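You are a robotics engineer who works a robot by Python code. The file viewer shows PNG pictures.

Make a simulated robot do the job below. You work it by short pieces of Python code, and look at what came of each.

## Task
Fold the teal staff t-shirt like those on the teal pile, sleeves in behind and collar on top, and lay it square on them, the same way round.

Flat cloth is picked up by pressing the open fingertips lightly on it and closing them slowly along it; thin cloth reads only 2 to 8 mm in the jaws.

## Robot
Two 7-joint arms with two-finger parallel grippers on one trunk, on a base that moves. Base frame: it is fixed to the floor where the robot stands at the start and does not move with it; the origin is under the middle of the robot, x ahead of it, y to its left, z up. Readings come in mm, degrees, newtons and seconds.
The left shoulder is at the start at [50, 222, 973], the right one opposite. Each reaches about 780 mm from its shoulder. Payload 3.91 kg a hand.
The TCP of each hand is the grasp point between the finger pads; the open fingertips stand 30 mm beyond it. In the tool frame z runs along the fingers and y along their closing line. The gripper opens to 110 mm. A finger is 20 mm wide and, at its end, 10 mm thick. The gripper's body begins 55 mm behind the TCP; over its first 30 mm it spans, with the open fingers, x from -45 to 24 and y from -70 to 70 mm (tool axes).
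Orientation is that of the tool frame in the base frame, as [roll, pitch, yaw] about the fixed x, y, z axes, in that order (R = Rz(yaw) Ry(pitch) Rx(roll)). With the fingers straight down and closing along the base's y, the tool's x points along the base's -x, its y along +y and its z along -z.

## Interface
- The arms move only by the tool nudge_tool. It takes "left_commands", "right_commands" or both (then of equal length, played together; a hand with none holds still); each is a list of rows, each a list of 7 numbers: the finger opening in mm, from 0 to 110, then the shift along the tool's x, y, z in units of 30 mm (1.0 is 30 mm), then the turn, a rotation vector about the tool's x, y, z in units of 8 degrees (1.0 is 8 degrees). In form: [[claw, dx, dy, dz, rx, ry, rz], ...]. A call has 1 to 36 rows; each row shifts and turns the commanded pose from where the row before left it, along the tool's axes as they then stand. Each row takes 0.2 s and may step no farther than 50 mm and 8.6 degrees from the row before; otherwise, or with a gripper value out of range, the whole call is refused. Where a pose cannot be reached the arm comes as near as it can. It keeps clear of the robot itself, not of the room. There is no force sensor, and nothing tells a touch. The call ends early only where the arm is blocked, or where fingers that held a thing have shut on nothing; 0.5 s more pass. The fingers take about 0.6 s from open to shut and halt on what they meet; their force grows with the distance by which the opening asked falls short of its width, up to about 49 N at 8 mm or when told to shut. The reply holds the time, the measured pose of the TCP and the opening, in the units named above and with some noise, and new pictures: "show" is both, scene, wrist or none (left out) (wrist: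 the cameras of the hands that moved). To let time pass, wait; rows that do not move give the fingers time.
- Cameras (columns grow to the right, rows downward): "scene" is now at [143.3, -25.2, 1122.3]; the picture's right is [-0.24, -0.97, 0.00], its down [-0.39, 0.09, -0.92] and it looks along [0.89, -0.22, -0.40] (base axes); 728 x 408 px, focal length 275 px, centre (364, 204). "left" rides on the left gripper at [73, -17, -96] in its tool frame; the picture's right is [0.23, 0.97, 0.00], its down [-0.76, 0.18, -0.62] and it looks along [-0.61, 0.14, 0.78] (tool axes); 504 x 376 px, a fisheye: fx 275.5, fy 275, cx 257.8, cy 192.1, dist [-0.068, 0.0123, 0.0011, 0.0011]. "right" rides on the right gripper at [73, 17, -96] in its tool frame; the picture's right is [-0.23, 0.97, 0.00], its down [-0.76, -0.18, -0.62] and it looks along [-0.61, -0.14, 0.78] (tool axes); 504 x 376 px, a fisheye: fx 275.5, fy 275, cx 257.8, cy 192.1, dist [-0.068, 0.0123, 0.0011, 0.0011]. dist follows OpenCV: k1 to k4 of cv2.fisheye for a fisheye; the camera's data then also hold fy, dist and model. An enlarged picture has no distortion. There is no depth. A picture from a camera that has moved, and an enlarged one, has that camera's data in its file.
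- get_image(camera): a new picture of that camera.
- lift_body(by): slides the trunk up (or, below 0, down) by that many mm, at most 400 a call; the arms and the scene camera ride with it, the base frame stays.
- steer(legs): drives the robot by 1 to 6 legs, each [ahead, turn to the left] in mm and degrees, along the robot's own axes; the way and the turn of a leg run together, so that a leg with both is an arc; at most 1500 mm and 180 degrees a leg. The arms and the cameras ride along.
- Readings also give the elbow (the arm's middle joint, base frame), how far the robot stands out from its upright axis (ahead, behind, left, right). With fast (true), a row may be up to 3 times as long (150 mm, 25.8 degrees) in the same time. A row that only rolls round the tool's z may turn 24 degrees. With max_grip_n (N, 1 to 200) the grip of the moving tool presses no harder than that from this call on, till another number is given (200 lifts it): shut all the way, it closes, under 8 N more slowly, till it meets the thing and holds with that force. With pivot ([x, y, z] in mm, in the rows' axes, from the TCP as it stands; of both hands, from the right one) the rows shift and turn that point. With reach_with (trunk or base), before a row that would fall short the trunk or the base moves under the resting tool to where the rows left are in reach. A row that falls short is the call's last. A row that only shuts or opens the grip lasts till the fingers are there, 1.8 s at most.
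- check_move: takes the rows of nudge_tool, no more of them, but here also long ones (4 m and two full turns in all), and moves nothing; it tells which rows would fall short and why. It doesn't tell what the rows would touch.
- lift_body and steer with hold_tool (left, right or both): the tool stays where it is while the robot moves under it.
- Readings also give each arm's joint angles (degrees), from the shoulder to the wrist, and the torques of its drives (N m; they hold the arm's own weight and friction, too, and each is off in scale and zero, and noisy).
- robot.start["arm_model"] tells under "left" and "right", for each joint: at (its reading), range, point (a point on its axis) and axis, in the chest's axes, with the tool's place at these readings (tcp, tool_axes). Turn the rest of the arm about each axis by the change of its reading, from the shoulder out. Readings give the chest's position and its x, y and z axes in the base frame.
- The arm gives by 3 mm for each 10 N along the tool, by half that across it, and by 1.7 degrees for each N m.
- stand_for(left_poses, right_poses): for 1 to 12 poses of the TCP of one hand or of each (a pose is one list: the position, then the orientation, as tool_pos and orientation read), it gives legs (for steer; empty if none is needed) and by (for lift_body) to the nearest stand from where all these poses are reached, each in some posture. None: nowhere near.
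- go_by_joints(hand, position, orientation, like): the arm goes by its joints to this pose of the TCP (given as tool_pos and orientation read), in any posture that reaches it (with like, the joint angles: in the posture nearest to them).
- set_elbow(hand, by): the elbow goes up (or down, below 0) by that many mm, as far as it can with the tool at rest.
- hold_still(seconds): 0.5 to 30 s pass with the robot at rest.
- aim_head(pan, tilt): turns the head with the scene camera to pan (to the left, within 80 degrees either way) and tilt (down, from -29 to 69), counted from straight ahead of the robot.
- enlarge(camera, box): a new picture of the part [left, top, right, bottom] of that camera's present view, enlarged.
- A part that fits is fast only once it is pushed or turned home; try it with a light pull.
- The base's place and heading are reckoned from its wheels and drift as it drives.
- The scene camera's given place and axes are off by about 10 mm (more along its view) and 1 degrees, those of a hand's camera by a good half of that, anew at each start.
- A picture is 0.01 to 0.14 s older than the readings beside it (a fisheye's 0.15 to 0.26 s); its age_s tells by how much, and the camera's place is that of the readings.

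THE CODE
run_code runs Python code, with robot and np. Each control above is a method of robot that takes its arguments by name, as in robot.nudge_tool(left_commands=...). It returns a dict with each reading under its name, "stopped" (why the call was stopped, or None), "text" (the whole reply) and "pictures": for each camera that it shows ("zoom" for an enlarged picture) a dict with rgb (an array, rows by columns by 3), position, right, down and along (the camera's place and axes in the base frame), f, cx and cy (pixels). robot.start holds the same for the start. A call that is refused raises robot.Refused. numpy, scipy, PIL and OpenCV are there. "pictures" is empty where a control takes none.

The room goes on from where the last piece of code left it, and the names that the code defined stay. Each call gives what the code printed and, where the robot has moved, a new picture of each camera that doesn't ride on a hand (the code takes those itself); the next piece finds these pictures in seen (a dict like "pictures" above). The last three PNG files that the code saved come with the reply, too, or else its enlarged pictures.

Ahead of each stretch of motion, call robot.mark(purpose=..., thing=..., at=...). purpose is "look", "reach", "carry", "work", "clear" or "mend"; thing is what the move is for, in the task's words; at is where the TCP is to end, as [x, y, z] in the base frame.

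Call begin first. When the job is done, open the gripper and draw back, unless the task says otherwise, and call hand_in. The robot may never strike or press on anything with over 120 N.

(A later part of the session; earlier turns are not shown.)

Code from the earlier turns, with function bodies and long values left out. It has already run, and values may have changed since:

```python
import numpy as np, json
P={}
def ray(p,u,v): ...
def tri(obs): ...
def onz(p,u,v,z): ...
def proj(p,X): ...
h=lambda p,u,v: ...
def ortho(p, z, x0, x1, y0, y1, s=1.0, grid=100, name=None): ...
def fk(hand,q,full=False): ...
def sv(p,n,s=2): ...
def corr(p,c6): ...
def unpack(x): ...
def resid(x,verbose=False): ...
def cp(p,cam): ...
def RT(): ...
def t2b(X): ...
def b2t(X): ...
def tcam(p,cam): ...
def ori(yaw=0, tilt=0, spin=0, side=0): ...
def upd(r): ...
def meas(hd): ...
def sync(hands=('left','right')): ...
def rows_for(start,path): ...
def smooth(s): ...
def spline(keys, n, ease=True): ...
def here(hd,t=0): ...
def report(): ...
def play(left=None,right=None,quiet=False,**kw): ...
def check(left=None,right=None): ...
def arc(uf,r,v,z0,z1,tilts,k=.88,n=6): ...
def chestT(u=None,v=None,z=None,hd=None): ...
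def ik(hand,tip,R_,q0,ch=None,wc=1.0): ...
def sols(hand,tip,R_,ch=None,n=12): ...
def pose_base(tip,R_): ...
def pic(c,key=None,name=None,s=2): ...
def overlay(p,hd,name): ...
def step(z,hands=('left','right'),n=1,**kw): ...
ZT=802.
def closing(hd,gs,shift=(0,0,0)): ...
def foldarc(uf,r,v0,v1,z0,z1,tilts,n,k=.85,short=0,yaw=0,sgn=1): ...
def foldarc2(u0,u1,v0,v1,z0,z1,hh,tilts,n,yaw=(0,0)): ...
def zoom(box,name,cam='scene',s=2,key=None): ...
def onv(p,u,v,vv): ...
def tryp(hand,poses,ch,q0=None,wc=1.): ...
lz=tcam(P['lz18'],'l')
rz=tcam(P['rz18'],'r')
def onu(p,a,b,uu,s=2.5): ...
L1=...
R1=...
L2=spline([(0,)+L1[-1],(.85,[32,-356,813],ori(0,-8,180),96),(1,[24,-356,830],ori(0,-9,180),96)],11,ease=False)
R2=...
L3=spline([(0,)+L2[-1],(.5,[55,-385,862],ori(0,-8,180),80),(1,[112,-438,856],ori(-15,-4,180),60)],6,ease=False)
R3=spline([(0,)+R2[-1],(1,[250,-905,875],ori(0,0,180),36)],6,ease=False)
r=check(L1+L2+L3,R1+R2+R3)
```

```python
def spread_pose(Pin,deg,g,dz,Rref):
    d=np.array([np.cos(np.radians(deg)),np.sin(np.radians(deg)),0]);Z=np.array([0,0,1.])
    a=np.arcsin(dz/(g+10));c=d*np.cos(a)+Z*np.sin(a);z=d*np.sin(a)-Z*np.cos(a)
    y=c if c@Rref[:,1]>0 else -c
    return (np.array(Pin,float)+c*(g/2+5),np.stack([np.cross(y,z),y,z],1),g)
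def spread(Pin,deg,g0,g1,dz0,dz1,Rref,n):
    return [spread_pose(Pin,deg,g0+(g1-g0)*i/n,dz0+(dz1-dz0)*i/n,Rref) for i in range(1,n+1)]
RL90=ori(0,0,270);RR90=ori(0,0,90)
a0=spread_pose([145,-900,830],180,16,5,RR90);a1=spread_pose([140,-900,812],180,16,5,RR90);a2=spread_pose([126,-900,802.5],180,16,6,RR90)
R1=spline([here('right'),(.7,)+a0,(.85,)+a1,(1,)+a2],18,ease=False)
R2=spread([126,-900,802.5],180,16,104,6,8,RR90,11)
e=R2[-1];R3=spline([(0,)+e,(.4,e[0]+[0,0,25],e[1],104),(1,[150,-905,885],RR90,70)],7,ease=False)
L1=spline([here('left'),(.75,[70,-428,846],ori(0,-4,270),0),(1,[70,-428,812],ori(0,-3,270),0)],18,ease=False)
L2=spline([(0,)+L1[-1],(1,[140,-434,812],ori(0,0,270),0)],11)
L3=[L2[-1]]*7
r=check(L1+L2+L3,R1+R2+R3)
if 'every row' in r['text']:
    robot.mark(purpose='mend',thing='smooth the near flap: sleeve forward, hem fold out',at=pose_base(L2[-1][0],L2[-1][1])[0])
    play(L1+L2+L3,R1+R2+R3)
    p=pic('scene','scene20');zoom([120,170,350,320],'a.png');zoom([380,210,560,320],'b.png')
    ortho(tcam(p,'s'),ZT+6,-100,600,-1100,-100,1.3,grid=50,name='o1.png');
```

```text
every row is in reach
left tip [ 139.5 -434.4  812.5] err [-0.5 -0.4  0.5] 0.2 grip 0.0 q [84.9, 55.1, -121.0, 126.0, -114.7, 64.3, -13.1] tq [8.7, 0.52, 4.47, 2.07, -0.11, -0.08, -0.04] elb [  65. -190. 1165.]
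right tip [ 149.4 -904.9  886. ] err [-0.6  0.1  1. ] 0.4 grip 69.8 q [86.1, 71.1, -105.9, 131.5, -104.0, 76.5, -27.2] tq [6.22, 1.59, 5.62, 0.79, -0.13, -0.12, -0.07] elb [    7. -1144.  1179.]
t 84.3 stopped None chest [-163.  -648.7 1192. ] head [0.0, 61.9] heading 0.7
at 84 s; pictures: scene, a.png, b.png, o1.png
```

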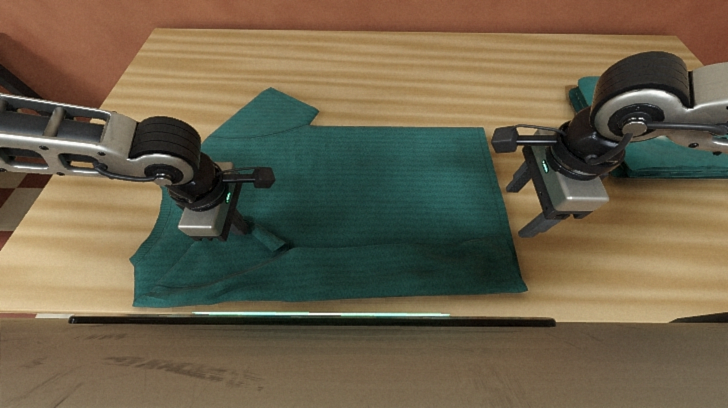

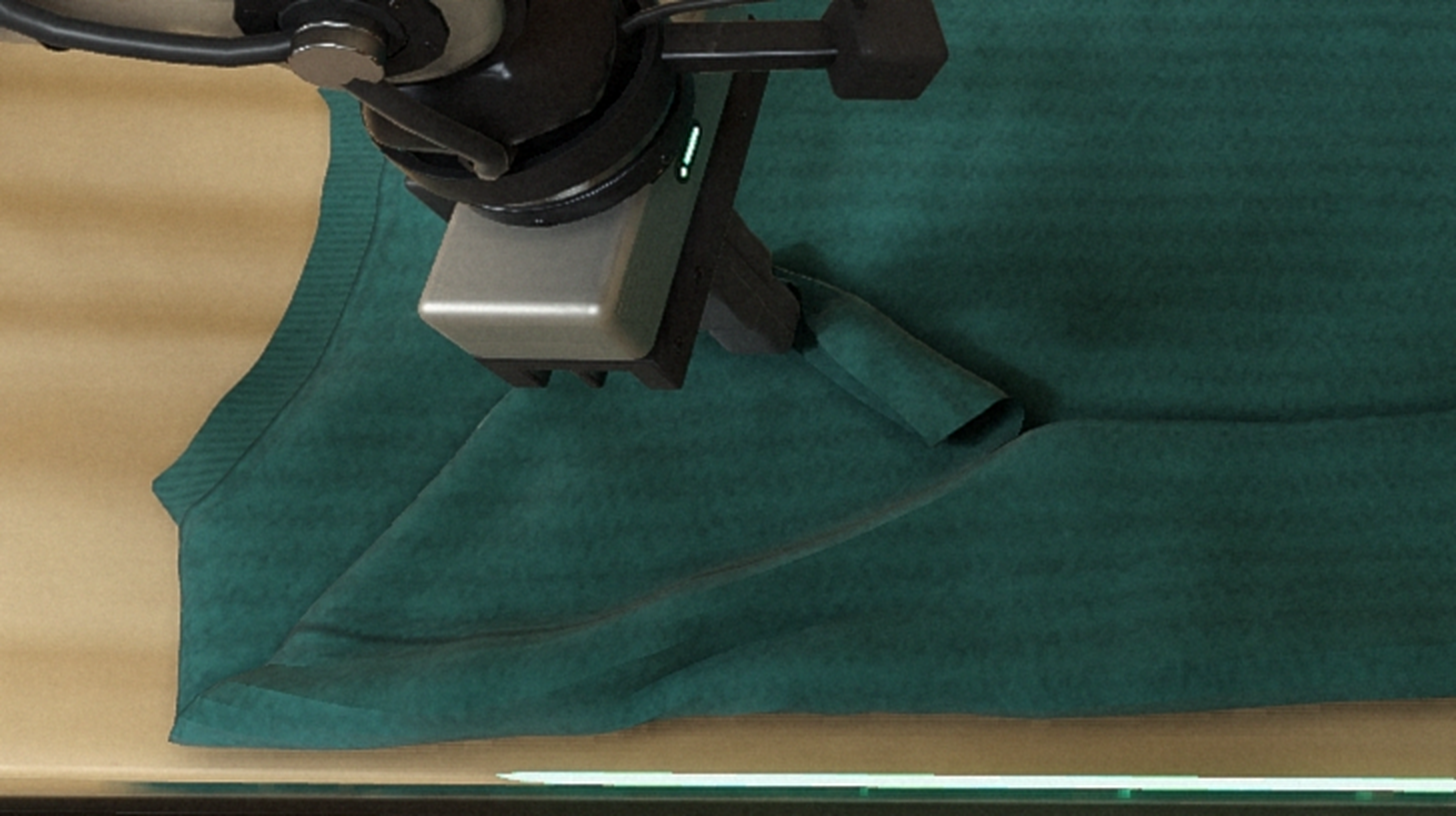

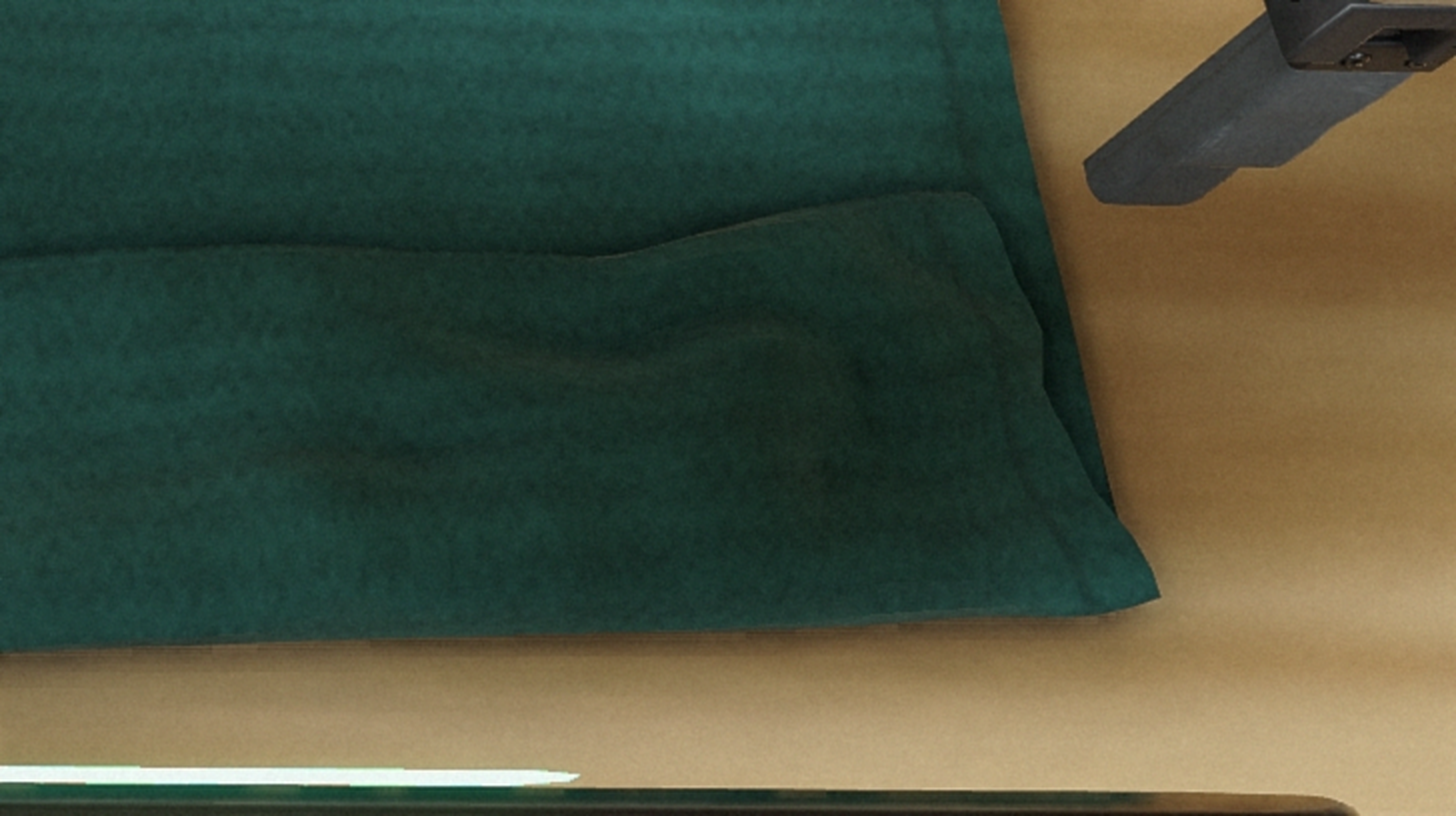

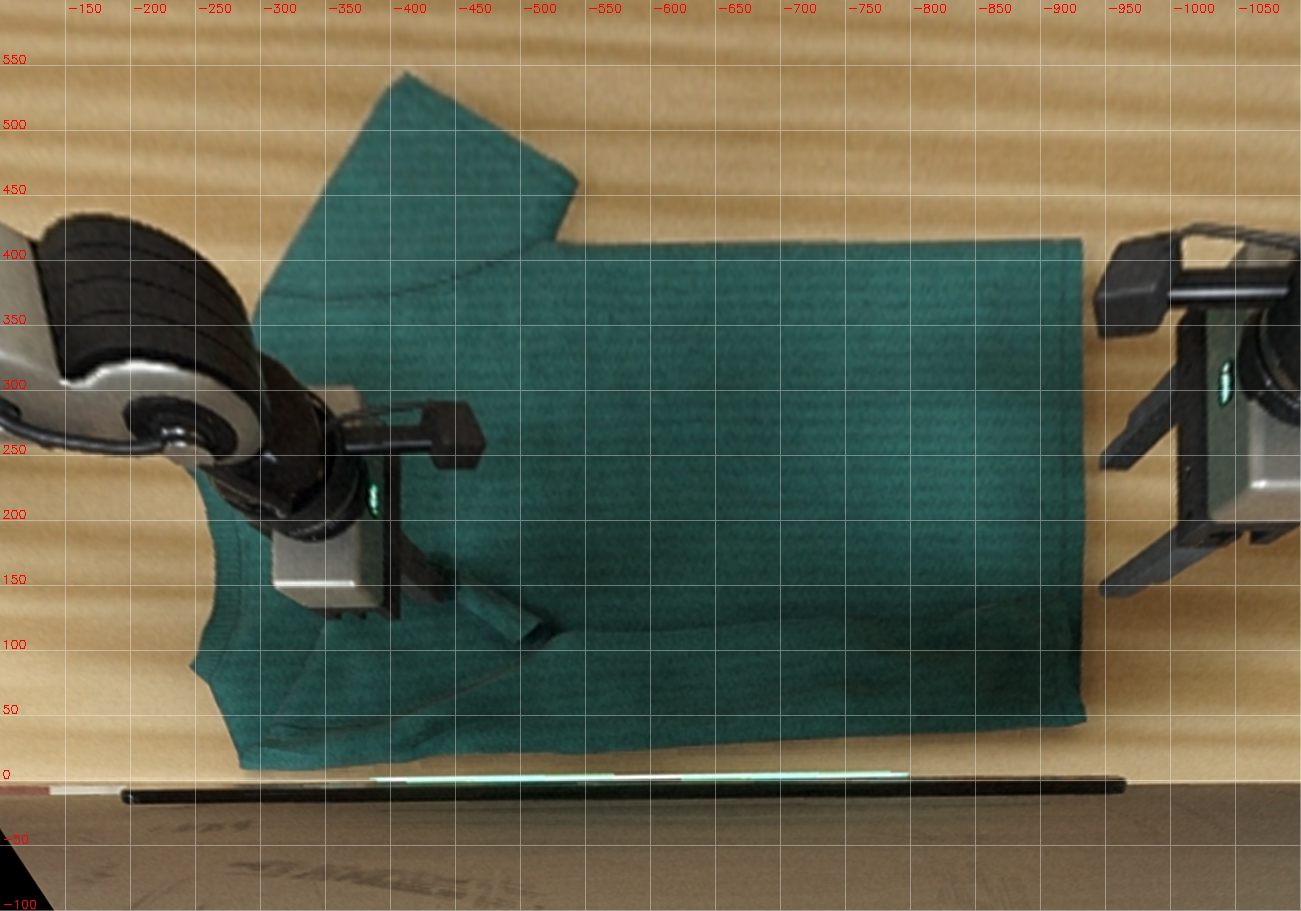

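```python
L2=spline([here('left'),(1,[170,-444,812],ori(0,0,270),0)],6)
robot.mark(purpose='mend',thing='push the near sleeve to its place',at=pose_base(L2[-1][0],L2[-1][1])[0])
play(L2,None)
p=pic('scene','scene21');zoom([120,170,350,320],'a.png');pic('left','left21','b.png')
ortho(tcam(p,'s'),ZT+6,-100,600,-1100,-100,1.3,grid=50,name='o1.png');
```

```text
left tip [ 169.9 -444.7  812.3] err [-0.1 -0.7  0.3] 0.2 grip 0.0 q [84.9, 50.8, -118.6, 119.8, -110.3, 64.1, -16.0] tq [9.17, -0.08, 4.87, 1.91, -0.17, -0.08, 0.02] elb [  82. -204. 1165.]
right tip [ 149.1 -904.9  885.5] err [-0.9  0.1  0.5] 0.2 grip 69.8 q [86.1, 71.2, -106.0, 131.6, -104.1, 76.4, -27.2] tq [7.21, 0.99, 6.03, 0.55, 0.03, -0.04, -0.18] elb [    7. -1144.  1179.]
t 85.8 stopped None chest [-162.9 -648.7 1191.9] head [0.0, 61.9] heading 0.7
at 86 s; pictures: scene, a.png, b.png, o1.png
```

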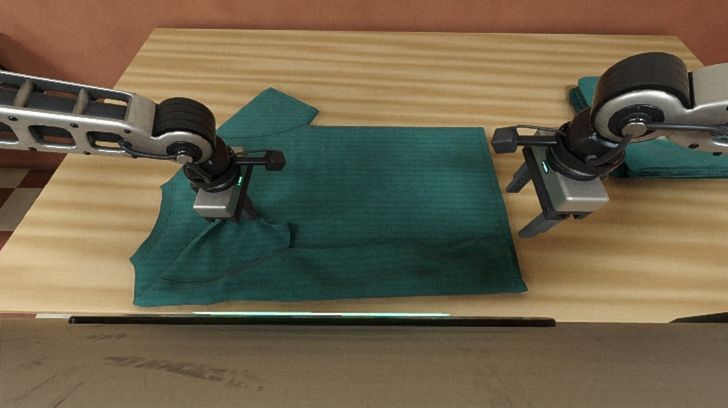

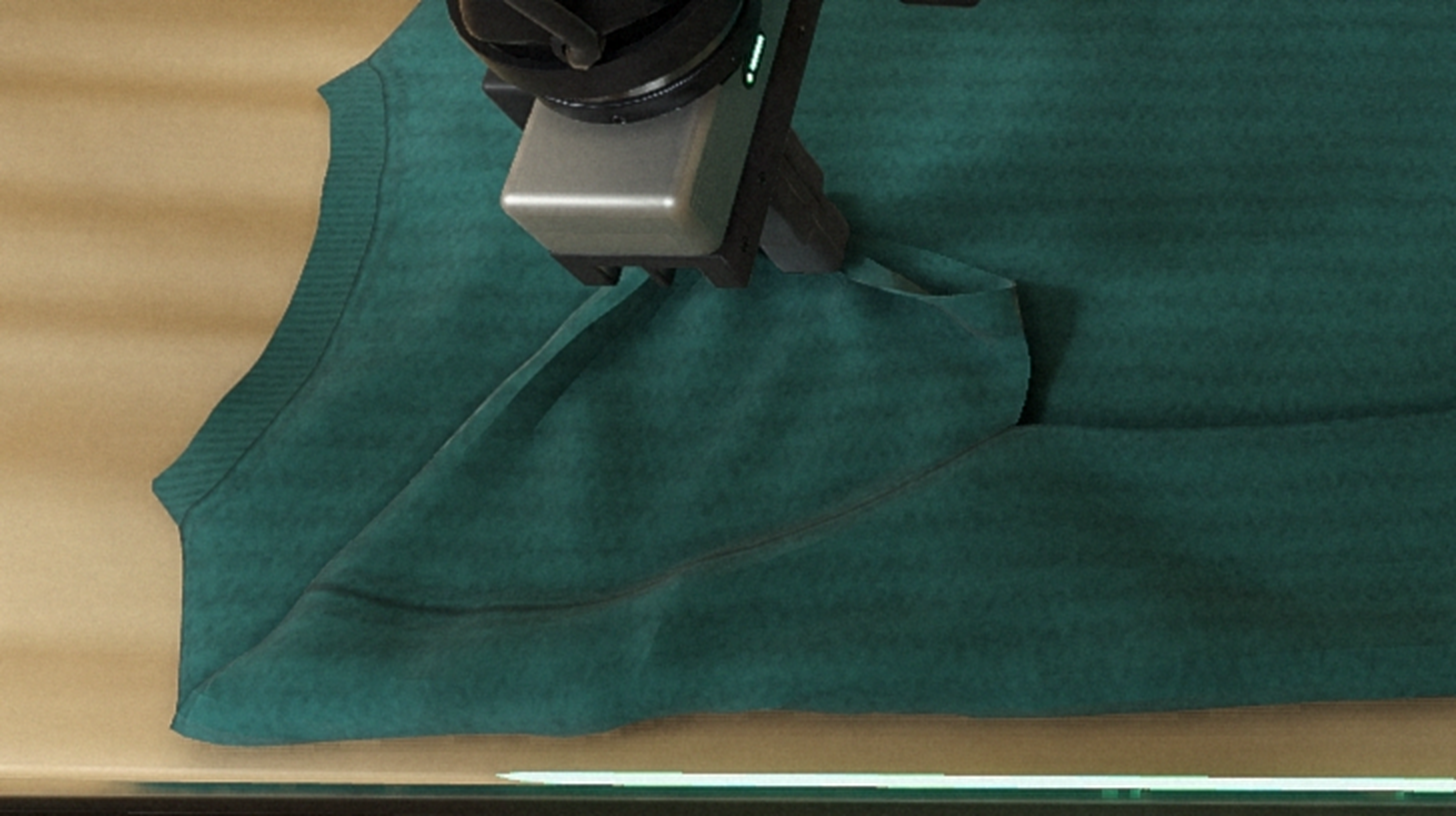

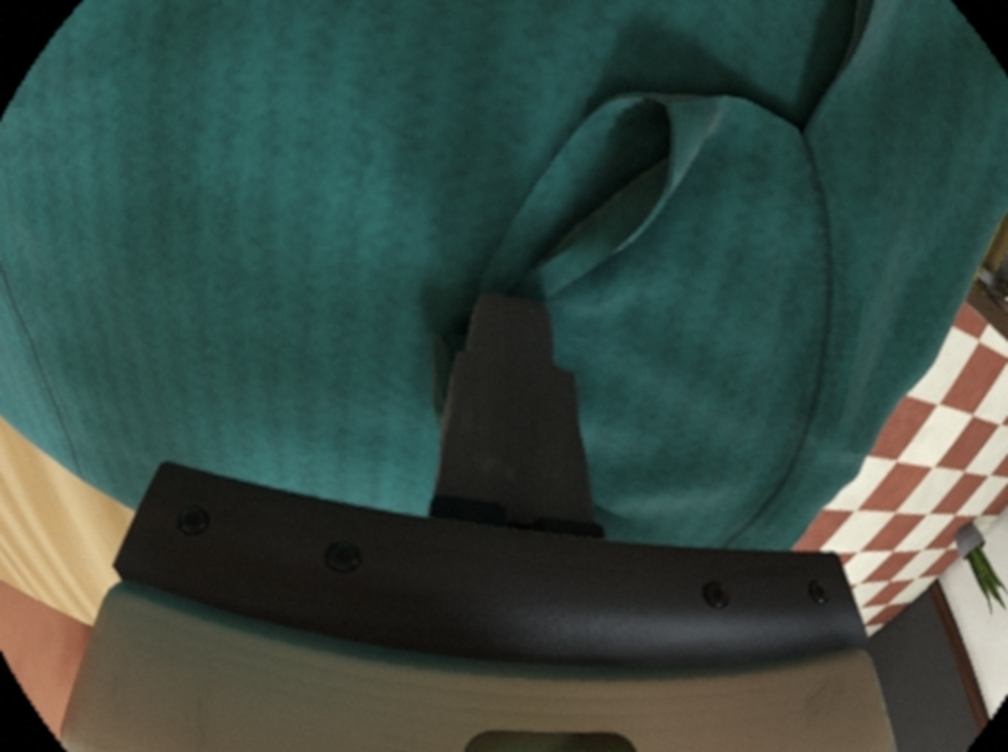

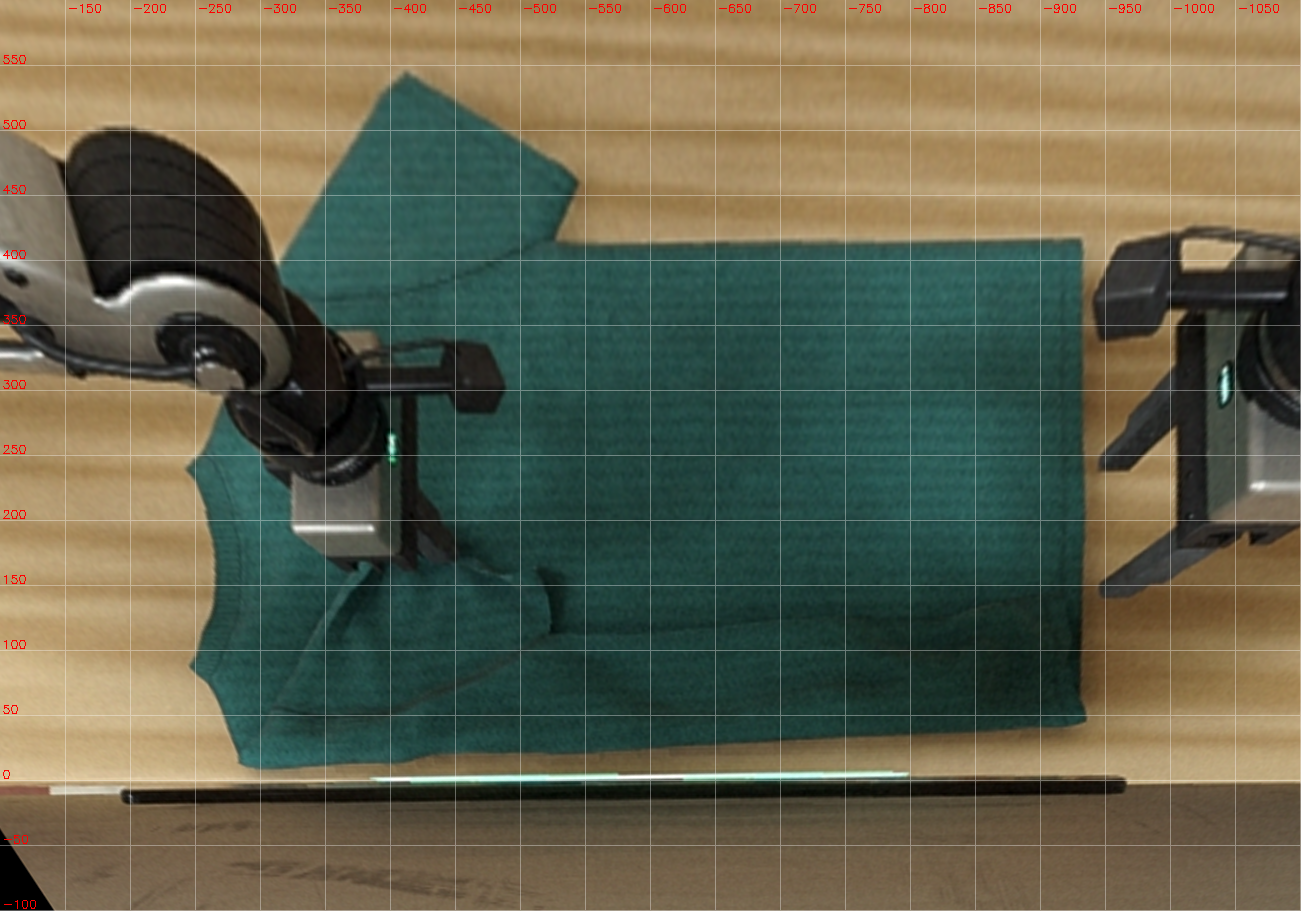

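```python
L2=spline([here('left'),(.35,[200,-428,811],ori(0,0,270),0),(.7,[245,-412,811],ori(0,0,270),0),(1,[275,-408,850],ori(0,0,270),0)],11)
robot.mark(purpose='mend',thing='turn out the near sleeve tip',at=pose_base(L2[-1][0],L2[-1][1])[0])
play(L2,None)
p=pic('scene','scene22');zoom([120,170,350,320],'a.png');pic('left','left22','b.png')
ortho(tcam(p,'s'),ZT+6,-100,600,-1100,-100,1.3,grid=50,name='o1.png');
```

```text
left tip [ 275.1 -408.8  850.1] err [ 0.1 -0.8  0.1] 0.2 grip 0.0 q [90.4, 47.9, -113.8, 99.2, -93.6, 66.8, -38.5] tq [11.28, -0.49, 5.78, 0.66, -0.13, -0.1, 0.0] elb [  95. -215. 1185.]
right tip [ 149.1 -904.8  885.6] err [-0.9  0.2  0.6] 0.2 grip 69.8 q [86.1, 71.2, -105.9, 131.6, -104.0, 76.4, -27.2] tq [6.74, 1.27, 5.74, 0.75, -0.01, -0.03, -0.11] elb [    7. -1144.  1178.]
t 88.6 stopped None chest [-162.9 -648.6 1191.6] head [0.0, 61.9] heading 0.7
at 89 s; pictures: scene, a.png, b.png, o1.png
```

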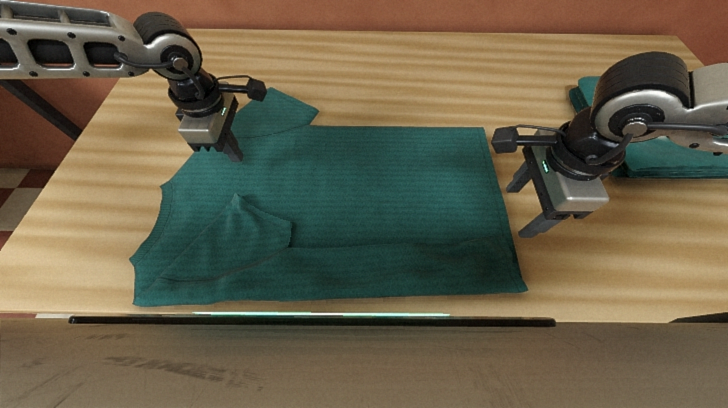

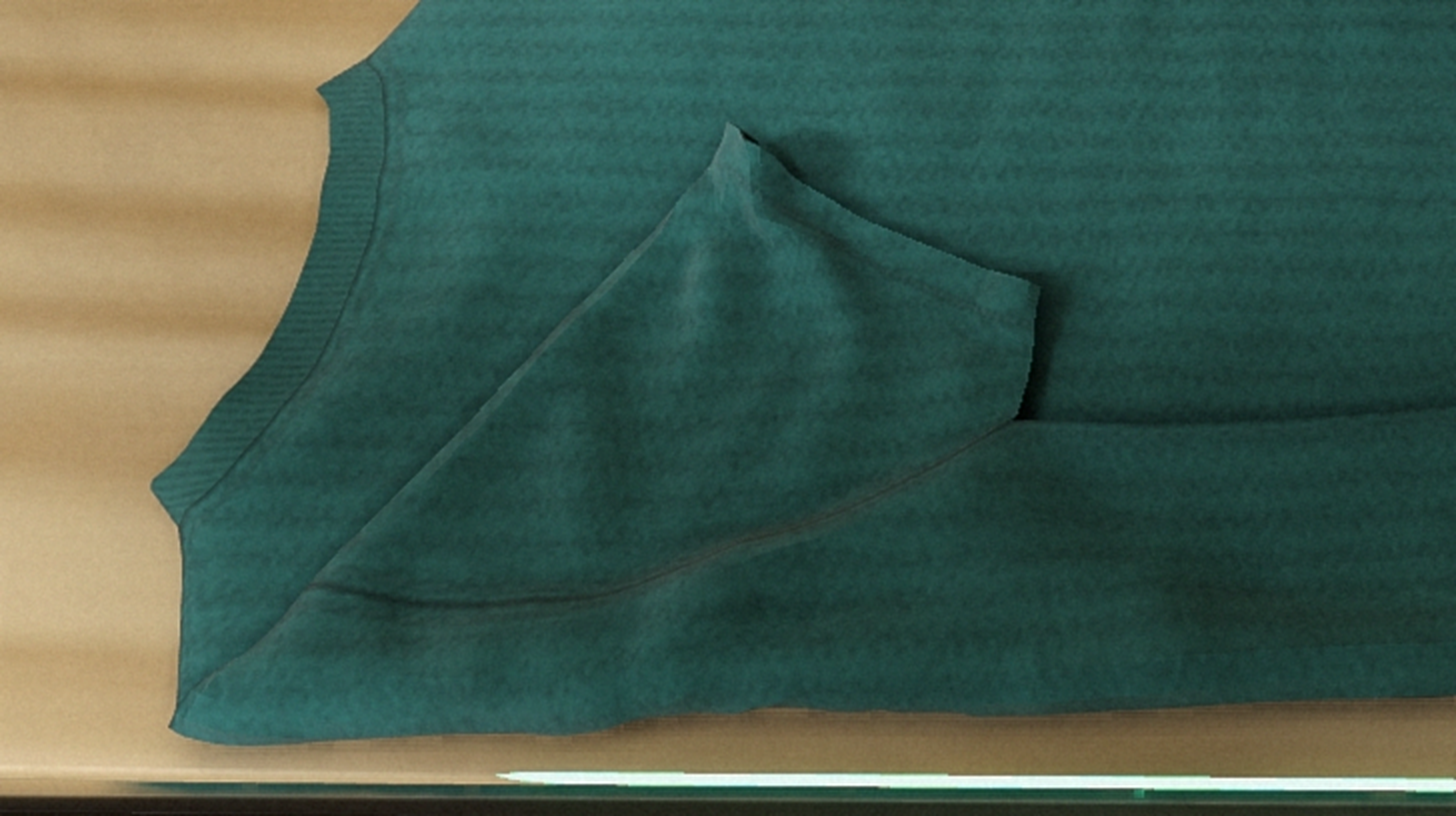

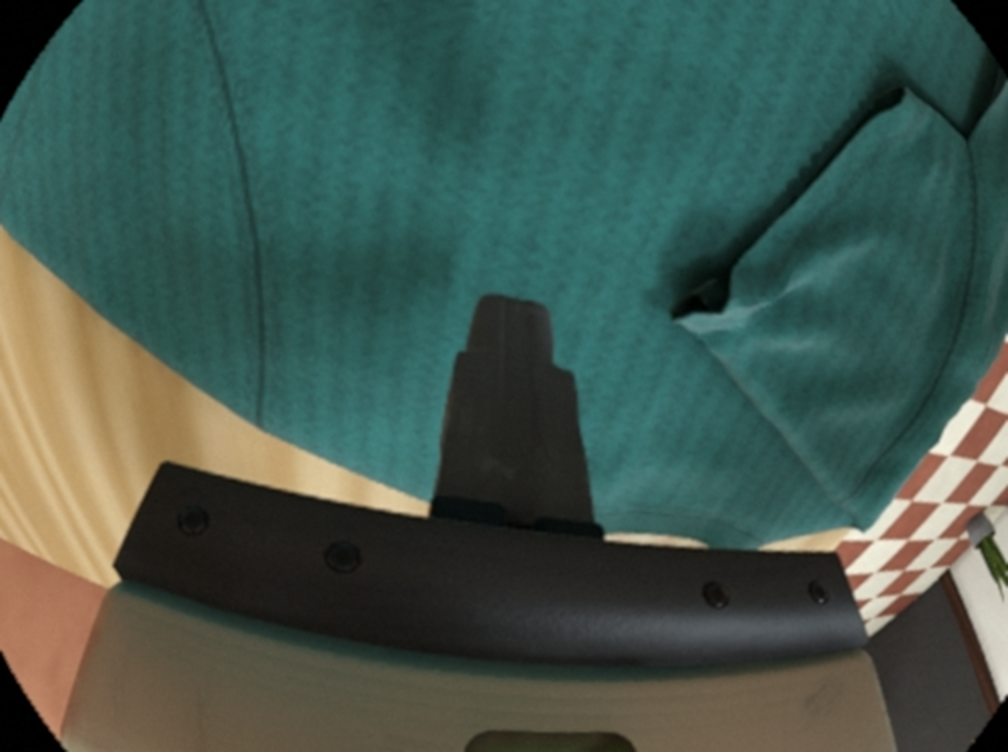

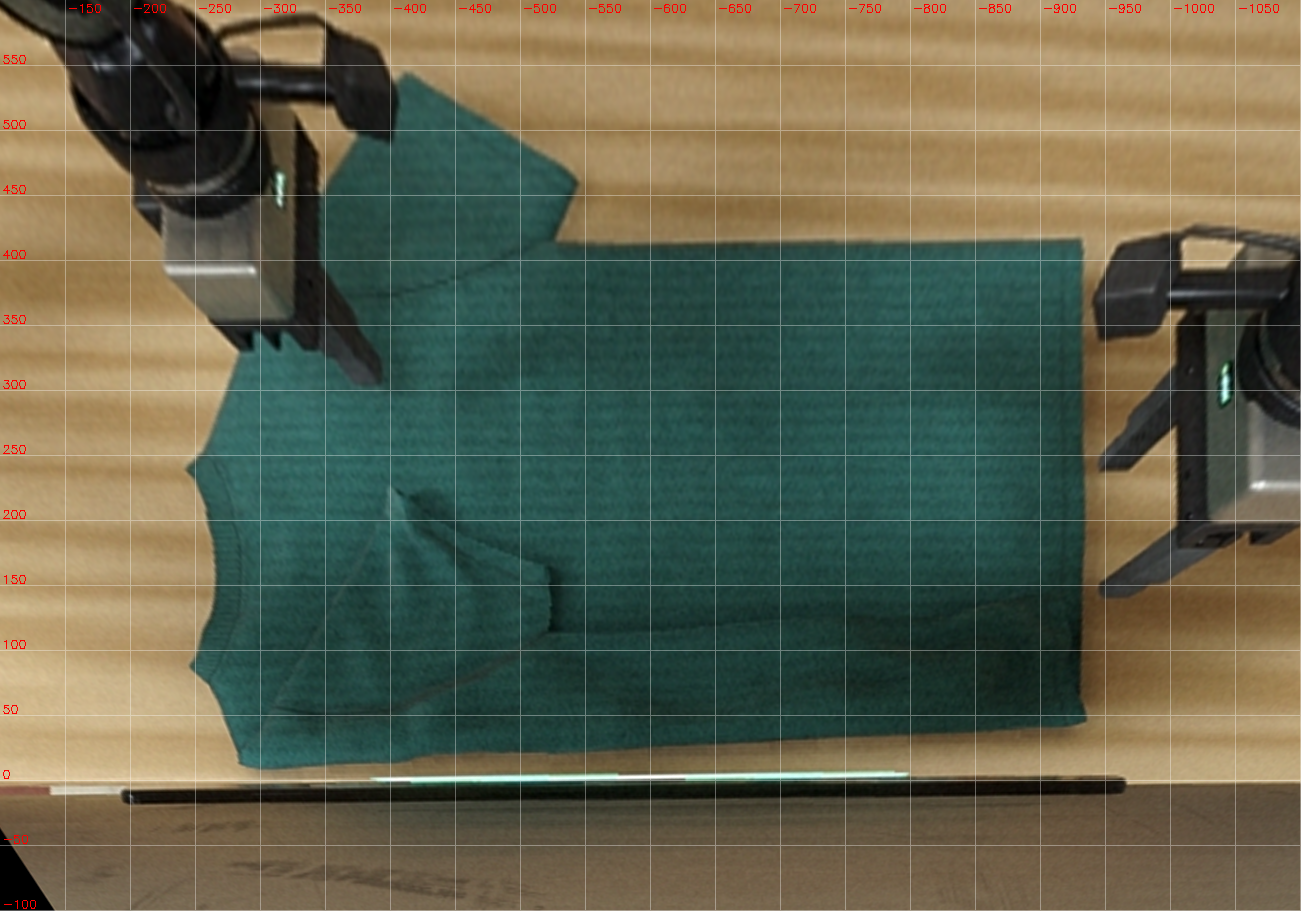

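```python
RLp=ori(0,-5,270)
L1=spline([here('left'),(.7,[110,-400,838],RLp,0),(1,[100,-400,802],RLp,0)],11)
R1=spline([here('right'),(.7,[114,-880,836],RR90,0),(1,[112,-880,801.5],RR90,0)],11)
L2=spline([(0,)+L1[-1],(1,[82,-400,802],RLp,0)],4)
R2=spline([(0,)+R1[-1],(1,[86,-880,801.5],RR90,0)],4)
L3=spline([(0,)+L2[-1],(1,[47,-400,802],RLp,0)],6)
R3=spline([(0,)+R2[-1],(1,[35,-880,801.5],RR90,0)],6)
r=check(L1+L2+L3,R1+R2+R3)
if 'every row' in r['text']:
    robot.mark(purpose='work',thing='slide the teal t-shirt nearer and square',at=pose_base(L3[-1][0],L3[-1][1])[0])
    play(L1+L2,R1+R2)
    p=pic('scene','scene23');pic('left','left23','a.png');pic('right','right23','b.png')
    ortho(tcam(p,'s'),ZT+6,-100,600,-1100,-100,1.3,grid=50,name='o1.png');
```

```text
every row is in reach
left tip [  83.7 -400.6  804.4] err [ 1.7 -0.6  2.4] 0.5 grip 0.0 q [83.4, 65.0, -125.1, 131.8, -117.2, 63.9, -17.1] tq [4.65, 1.24, 1.57, 2.47, 0.18, 0.18, -0.07] elb [  20. -162. 1165.]
right tip [  87.7 -879.6  804.3] err [1.7 0.4 2.8] 0.3 grip 0.0 q [73.0, 66.2, -115.9, 135.4, -126.7, 67.7, -11.2] tq [3.62, 3.19, 1.36, 1.14, 0.71, 0.25, -0.14] elb [   21. -1134.  1144.]
t 92.0 stopped None chest [-163.1 -648.6 1192.4] head [0.0, 61.9] heading 0.7
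at 92 s; pictures: scene, a.png, b.png, o1.png
```

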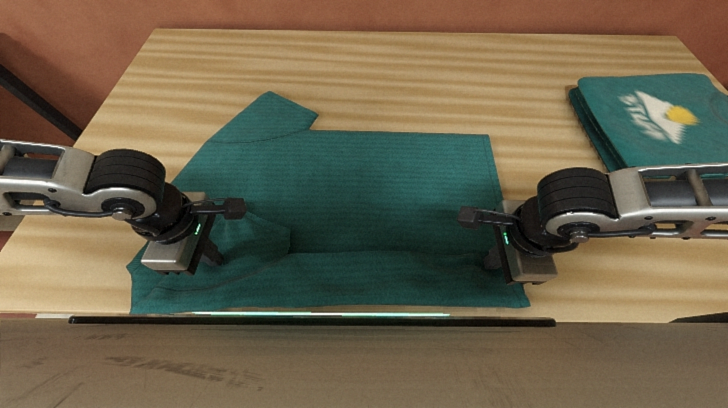

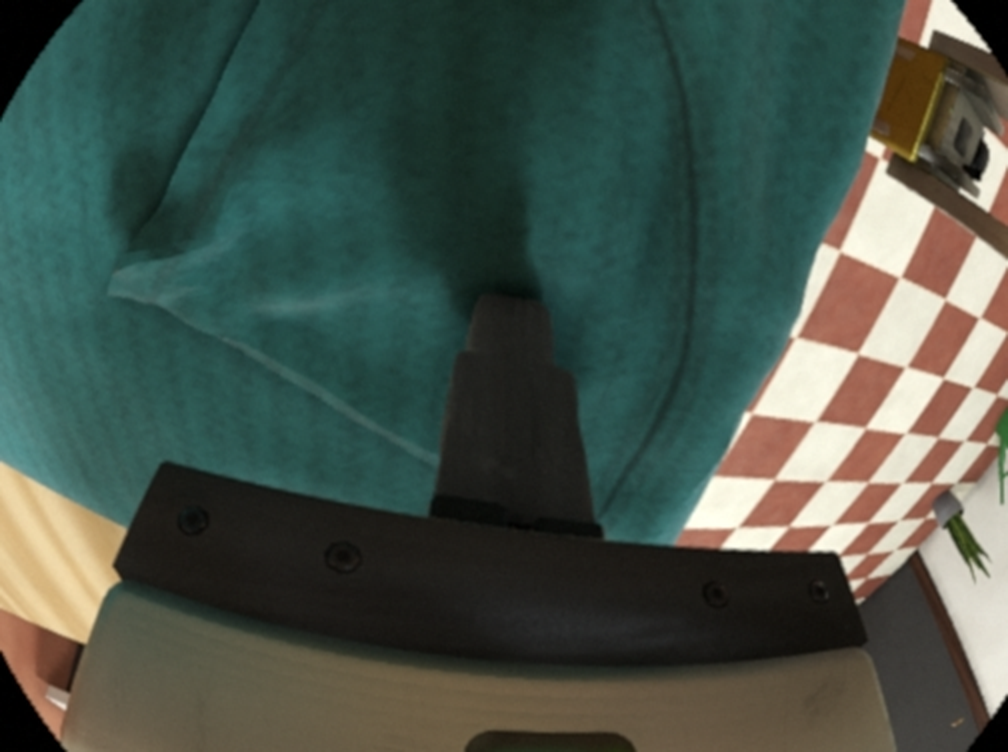

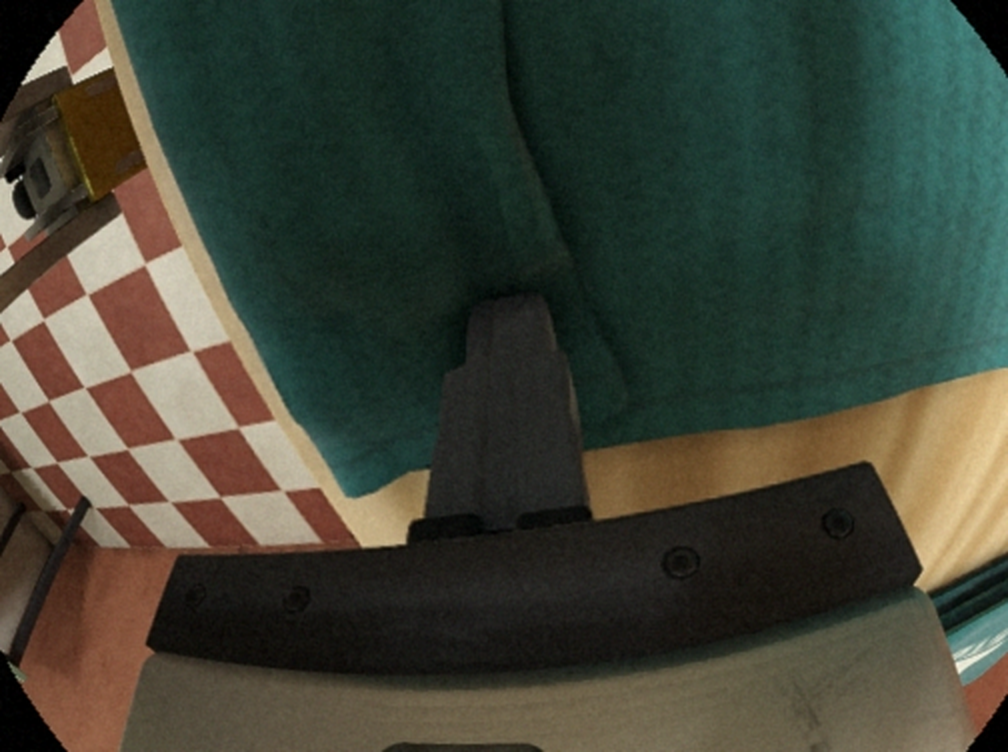

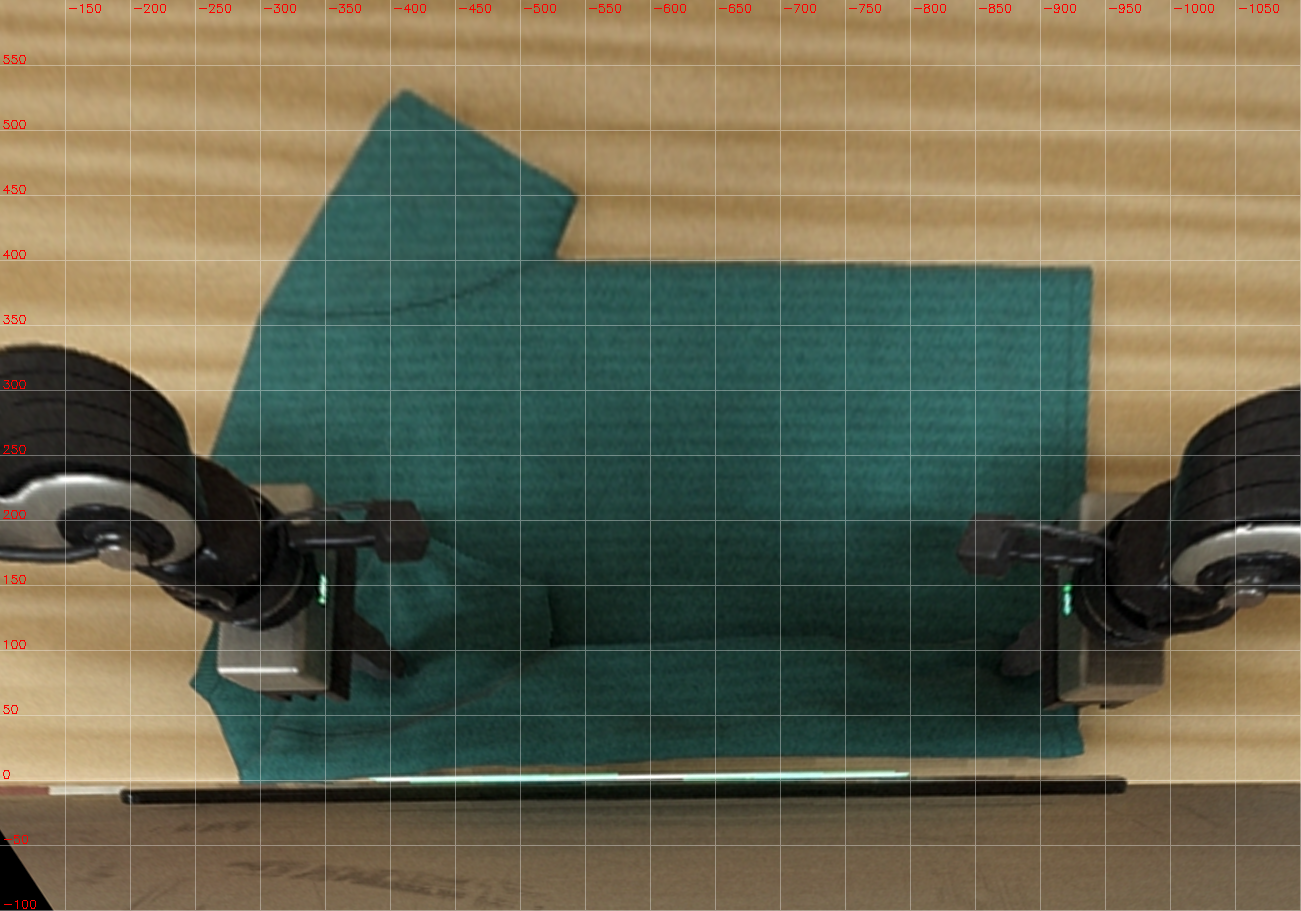

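```python
L3=spline([here('left'),(.2,[76,-400,803],RLp,0),(1,[47,-400,803],RLp,0)],6)
R3=spline([here('right'),(.2,[77,-880,802.8],RR90,0),(1,[35,-880,802.8],RR90,0)],6)
RLc=ori(-33,0,270)
L4=spline([(0,)+L3[-1],(.12,[54,-400,838],RLp,0),(.6,[270,-445,880],ori(-18,0,270),30),(1,[432,-478,848],RLc,40)],17)
R4=spline([(0,)+R3[-1],(.12,[40,-880,836],RR90,0),(.6,[200,-910,875],RR90,30),(1,[320,-930,848],RR90,40)],17)
L4=[(a,b,0 if i<4 else 40) for i,(a,b,c) in enumerate(L4)];R4=[(a,b,0 if i<4 else 40) for i,(a,b,c) in enumerate(R4)]
r=check(L3+L4+[([435,-479,801],RLc,40)],R3+R4+[([321,-930,801],RR90,40)])
if 'every row' in r['text']:
    play(L3,R3)
    robot.mark(purpose='reach',thing='far cuff and far hem corner of the teal t-shirt',at=pose_base(L4[-1][0],L4[-1][1])[0])
    play(L4,R4)
    p=pic('scene','scene24');pic('left','left24','a.png');pic('right','right24','b.png')
    ortho(tcam(p,'s'),ZT+3,-100,600,-1100,-100,1.3,grid=50,name='o1.png');
```

```text
right hand would fall short: row 7, 8, 9 (row 7: joint 4 at its end (1 is at the shoulder); short by 7.0 mm and 0.0 degrees; another posture of the arm reaches the last pose; with reach_with the robot looks for a place from which the rows are in reach)
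at 92 s; pictures: scene
```

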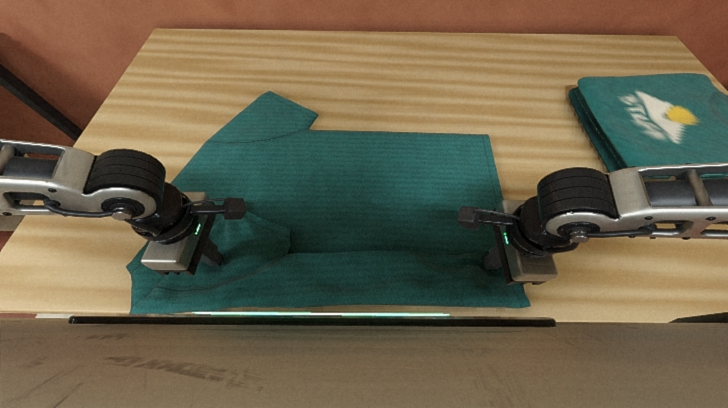

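```python
RRp=ori(0,-6,90)
R3=spline([here('right'),(.2,[77,-880,802.8],RR90,0),(1,[35,-880,803.3],RRp,0)],6)
R4=spline([(0,)+R3[-1],(.12,[44,-880,836],ori(0,-11,90),0),(.6,[200,-910,875],ori(0,-4,90),30),(1,[320,-930,848],RR90,40)],17)
R4=[(a,b,0 if i<4 else 40) for i,(a,b,c) in enumerate(R4)]
r=check(L3+L4+[([435,-479,801],RLc,40)],R3+R4+[([321,-930,801],RR90,40)])
if 'every row' in r['text']:
    robot.mark(purpose='work',thing='slide the teal t-shirt nearer and square',at=pose_base(L3[-1][0],L3[-1][1])[0])
    play(L3,R3)
    robot.mark(purpose='reach',thing='far cuff and far hem corner of the teal t-shirt',at=pose_base(L4[-1][0],L4[-1][1])[0])
    play(L4,R4)
    p=pic('scene','scene24');pic('left','left24','a.png');pic('right','right24','b.png')
    ortho(tcam(p,'s'),ZT+3,-100,600,-1100,-100,1.3,grid=50,name='o1.png');
```

```text
every row is in reach
left tip [  48.3 -400.8  804.4] err [ 1.3 -0.8  1.4] 0.5 grip 0.0 q [77.7, 69.2, -123.4, 137.7, -124.0, 66.1, -13.9] tq [3.8, 1.59, 1.54, 3.07, 0.32, 0.08, -0.02] elb [  -2. -153. 1155.]
right tip [  35.8 -879.6  805.2] err [0.8 0.4 1.9] 0.3 grip 0.0 q [70.7, 68.3, -117.8, 140.0, -125.9, 69.4, -9.9] tq [3.61, 2.57, 2.53, 1.66, 0.52, 0.05, -0.12] elb [    8. -1139.  1142.]
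t 93.5 stopped None chest [-163.  -648.7 1192.1] head [0.0, 61.9] heading 0.7
left tip [ 431.8 -478.4  847.7] err [-0.2 -0.4 -0.3] 0.3 grip 40.0 q [80.7, 13.1, -102.0, 39.5, -84.8, 73.9, -97.3] tq [16.69, -0.31, 3.96, -0.27, 0.01, 0.05, -0.09] elb [ 174. -374. 1145.]
right tip [ 319.  -930.2  848.7] err [-1.  -0.2  0.7] 0.1 grip 40.0 q [82.0, 50.3, -102.7, 86.9, -94.1, 70.9, -51.6] tq [12.34, 2.09, 6.96, 0.03, -0.15, -0.08, -0.08] elb [   94. -1084.  1164.]
t 97.5 stopped None chest [-163.  -648.5 1197.1] head [0.0, 61.9] heading 0.7
at 97 s; pictures: scene, a.png, b.png, o1.png
```

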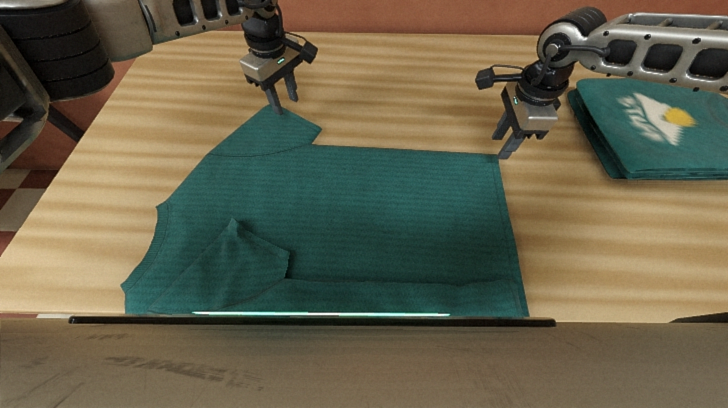

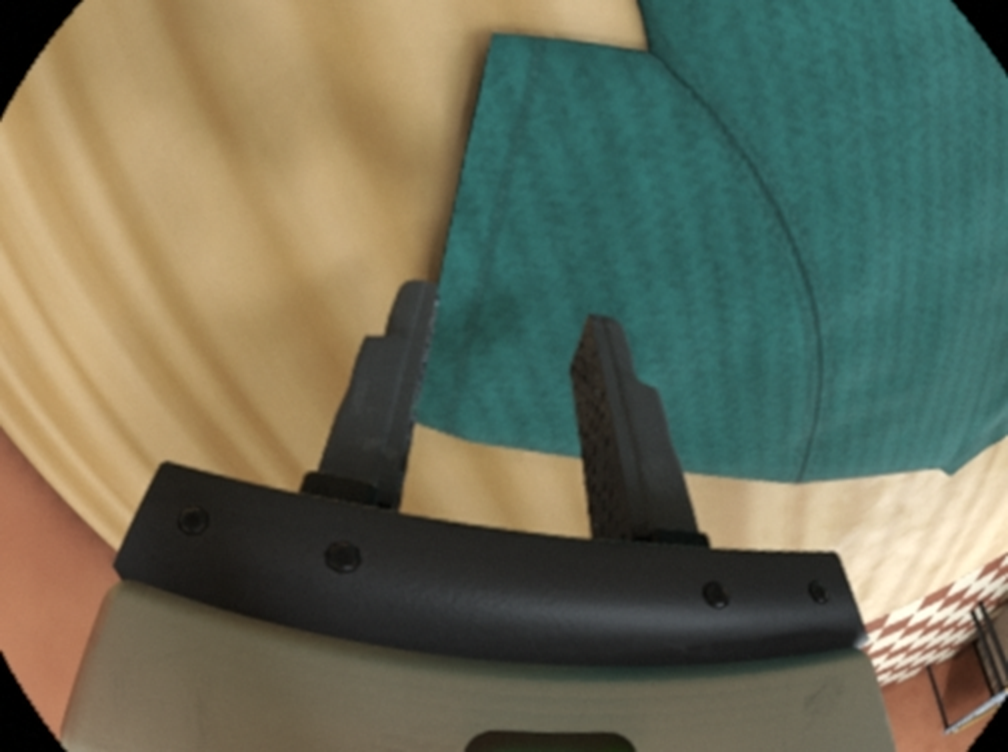

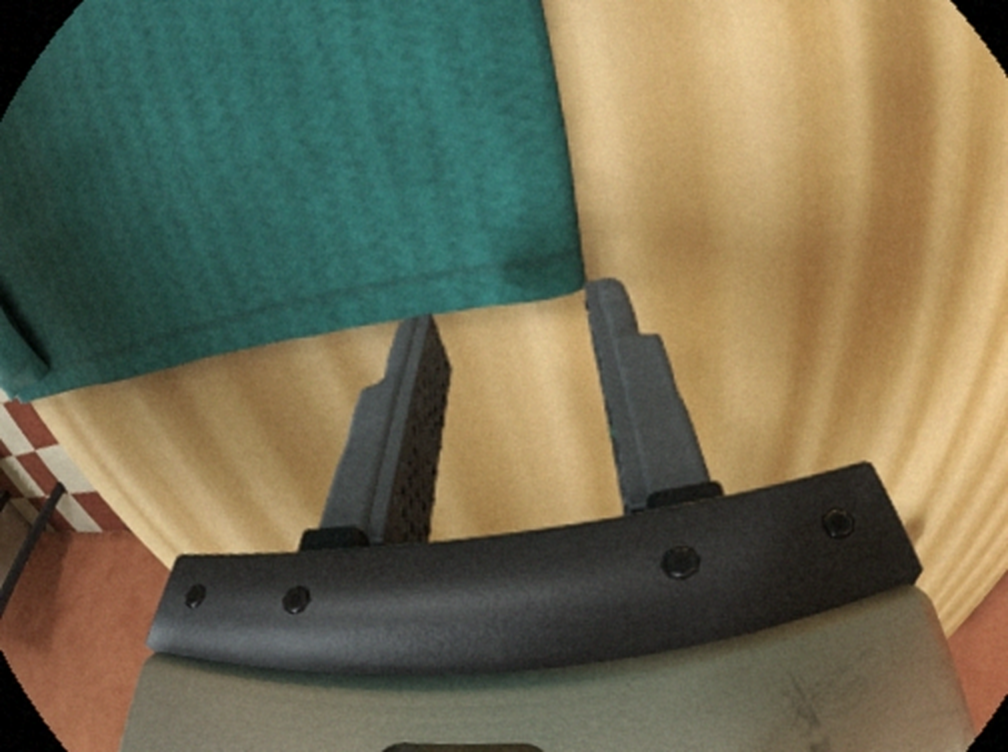

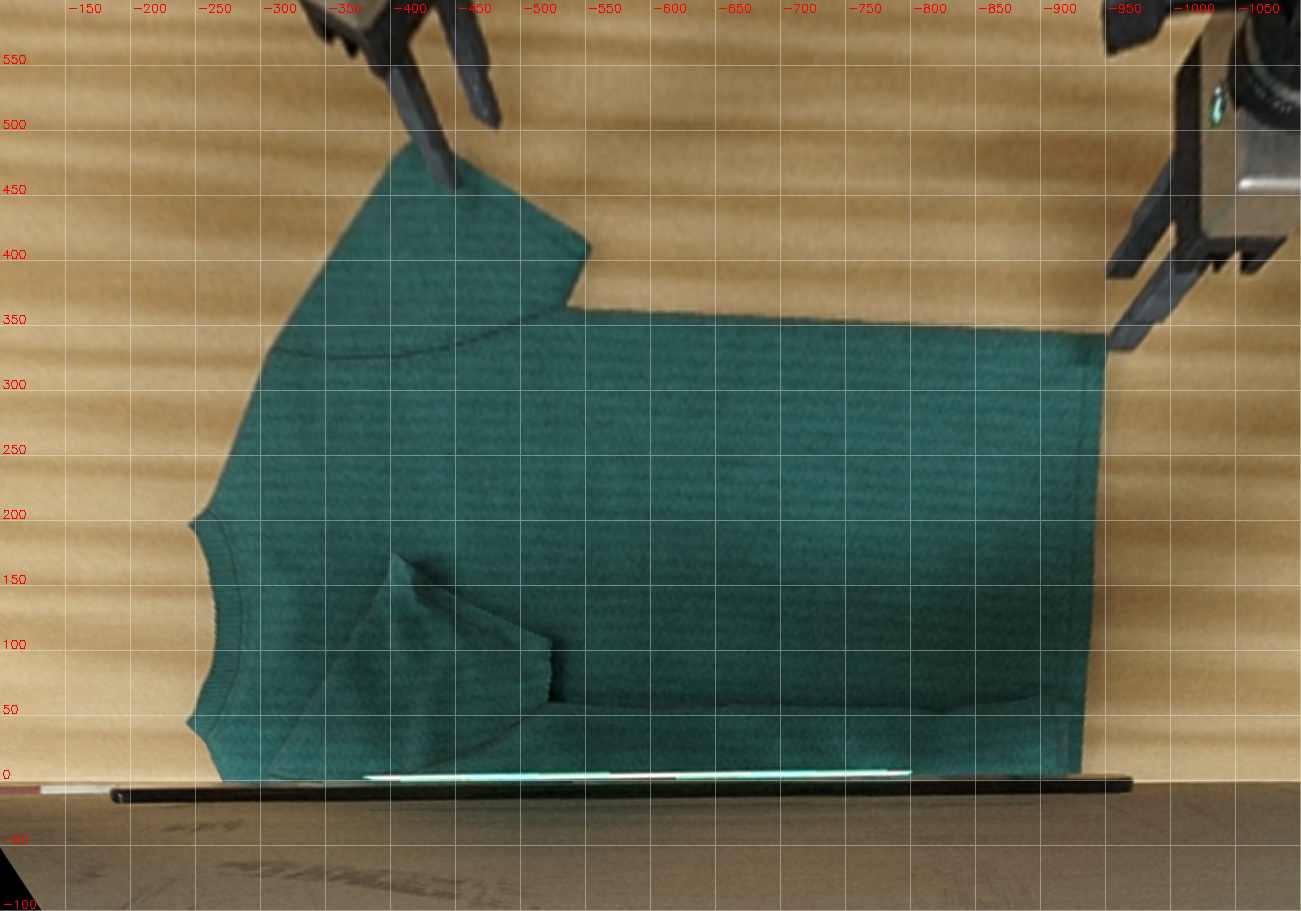

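```python
l=tcam(P['left24'],'l');rr=tcam(P['right24'],'r');s_=tcam(P['scene24'],'s')
f=lambda p,a,b,z=805.5:onz(p,a/2-.25,b/2-.25,z)[:2].round(1)
print('cuff low',f(l,492,33),'cuff mid',f(l,462,170),f(l,445,255),'near tip',f(l,418,420),'armpit',f(l,652,52),'shoulder',f(l,800,483))
print('hem corner',f(rr,585,289),'side',f(rr,545,20),f(rr,572,180),'hem',f(rr,440,312))
zt=803.2;overlay(P['left24'],'left','a.png');overlay(P['right24'],'right','b.png')
```

```text
cuff low [ 409.5 -554.5] cuff mid [ 435.9 -513.5] [ 453.8 -486.3] near tip [ 497.9 -418.9] armpit [ 363.7 -533.2] shoulder [ 326.2 -300.2]
hem corner [ 341.4 -948.1] side [ 347.3 -850.9] [ 344.3 -906.4] hem [ 287.7 -945.8]
at 97 s; pictures: a.png, b.png
```

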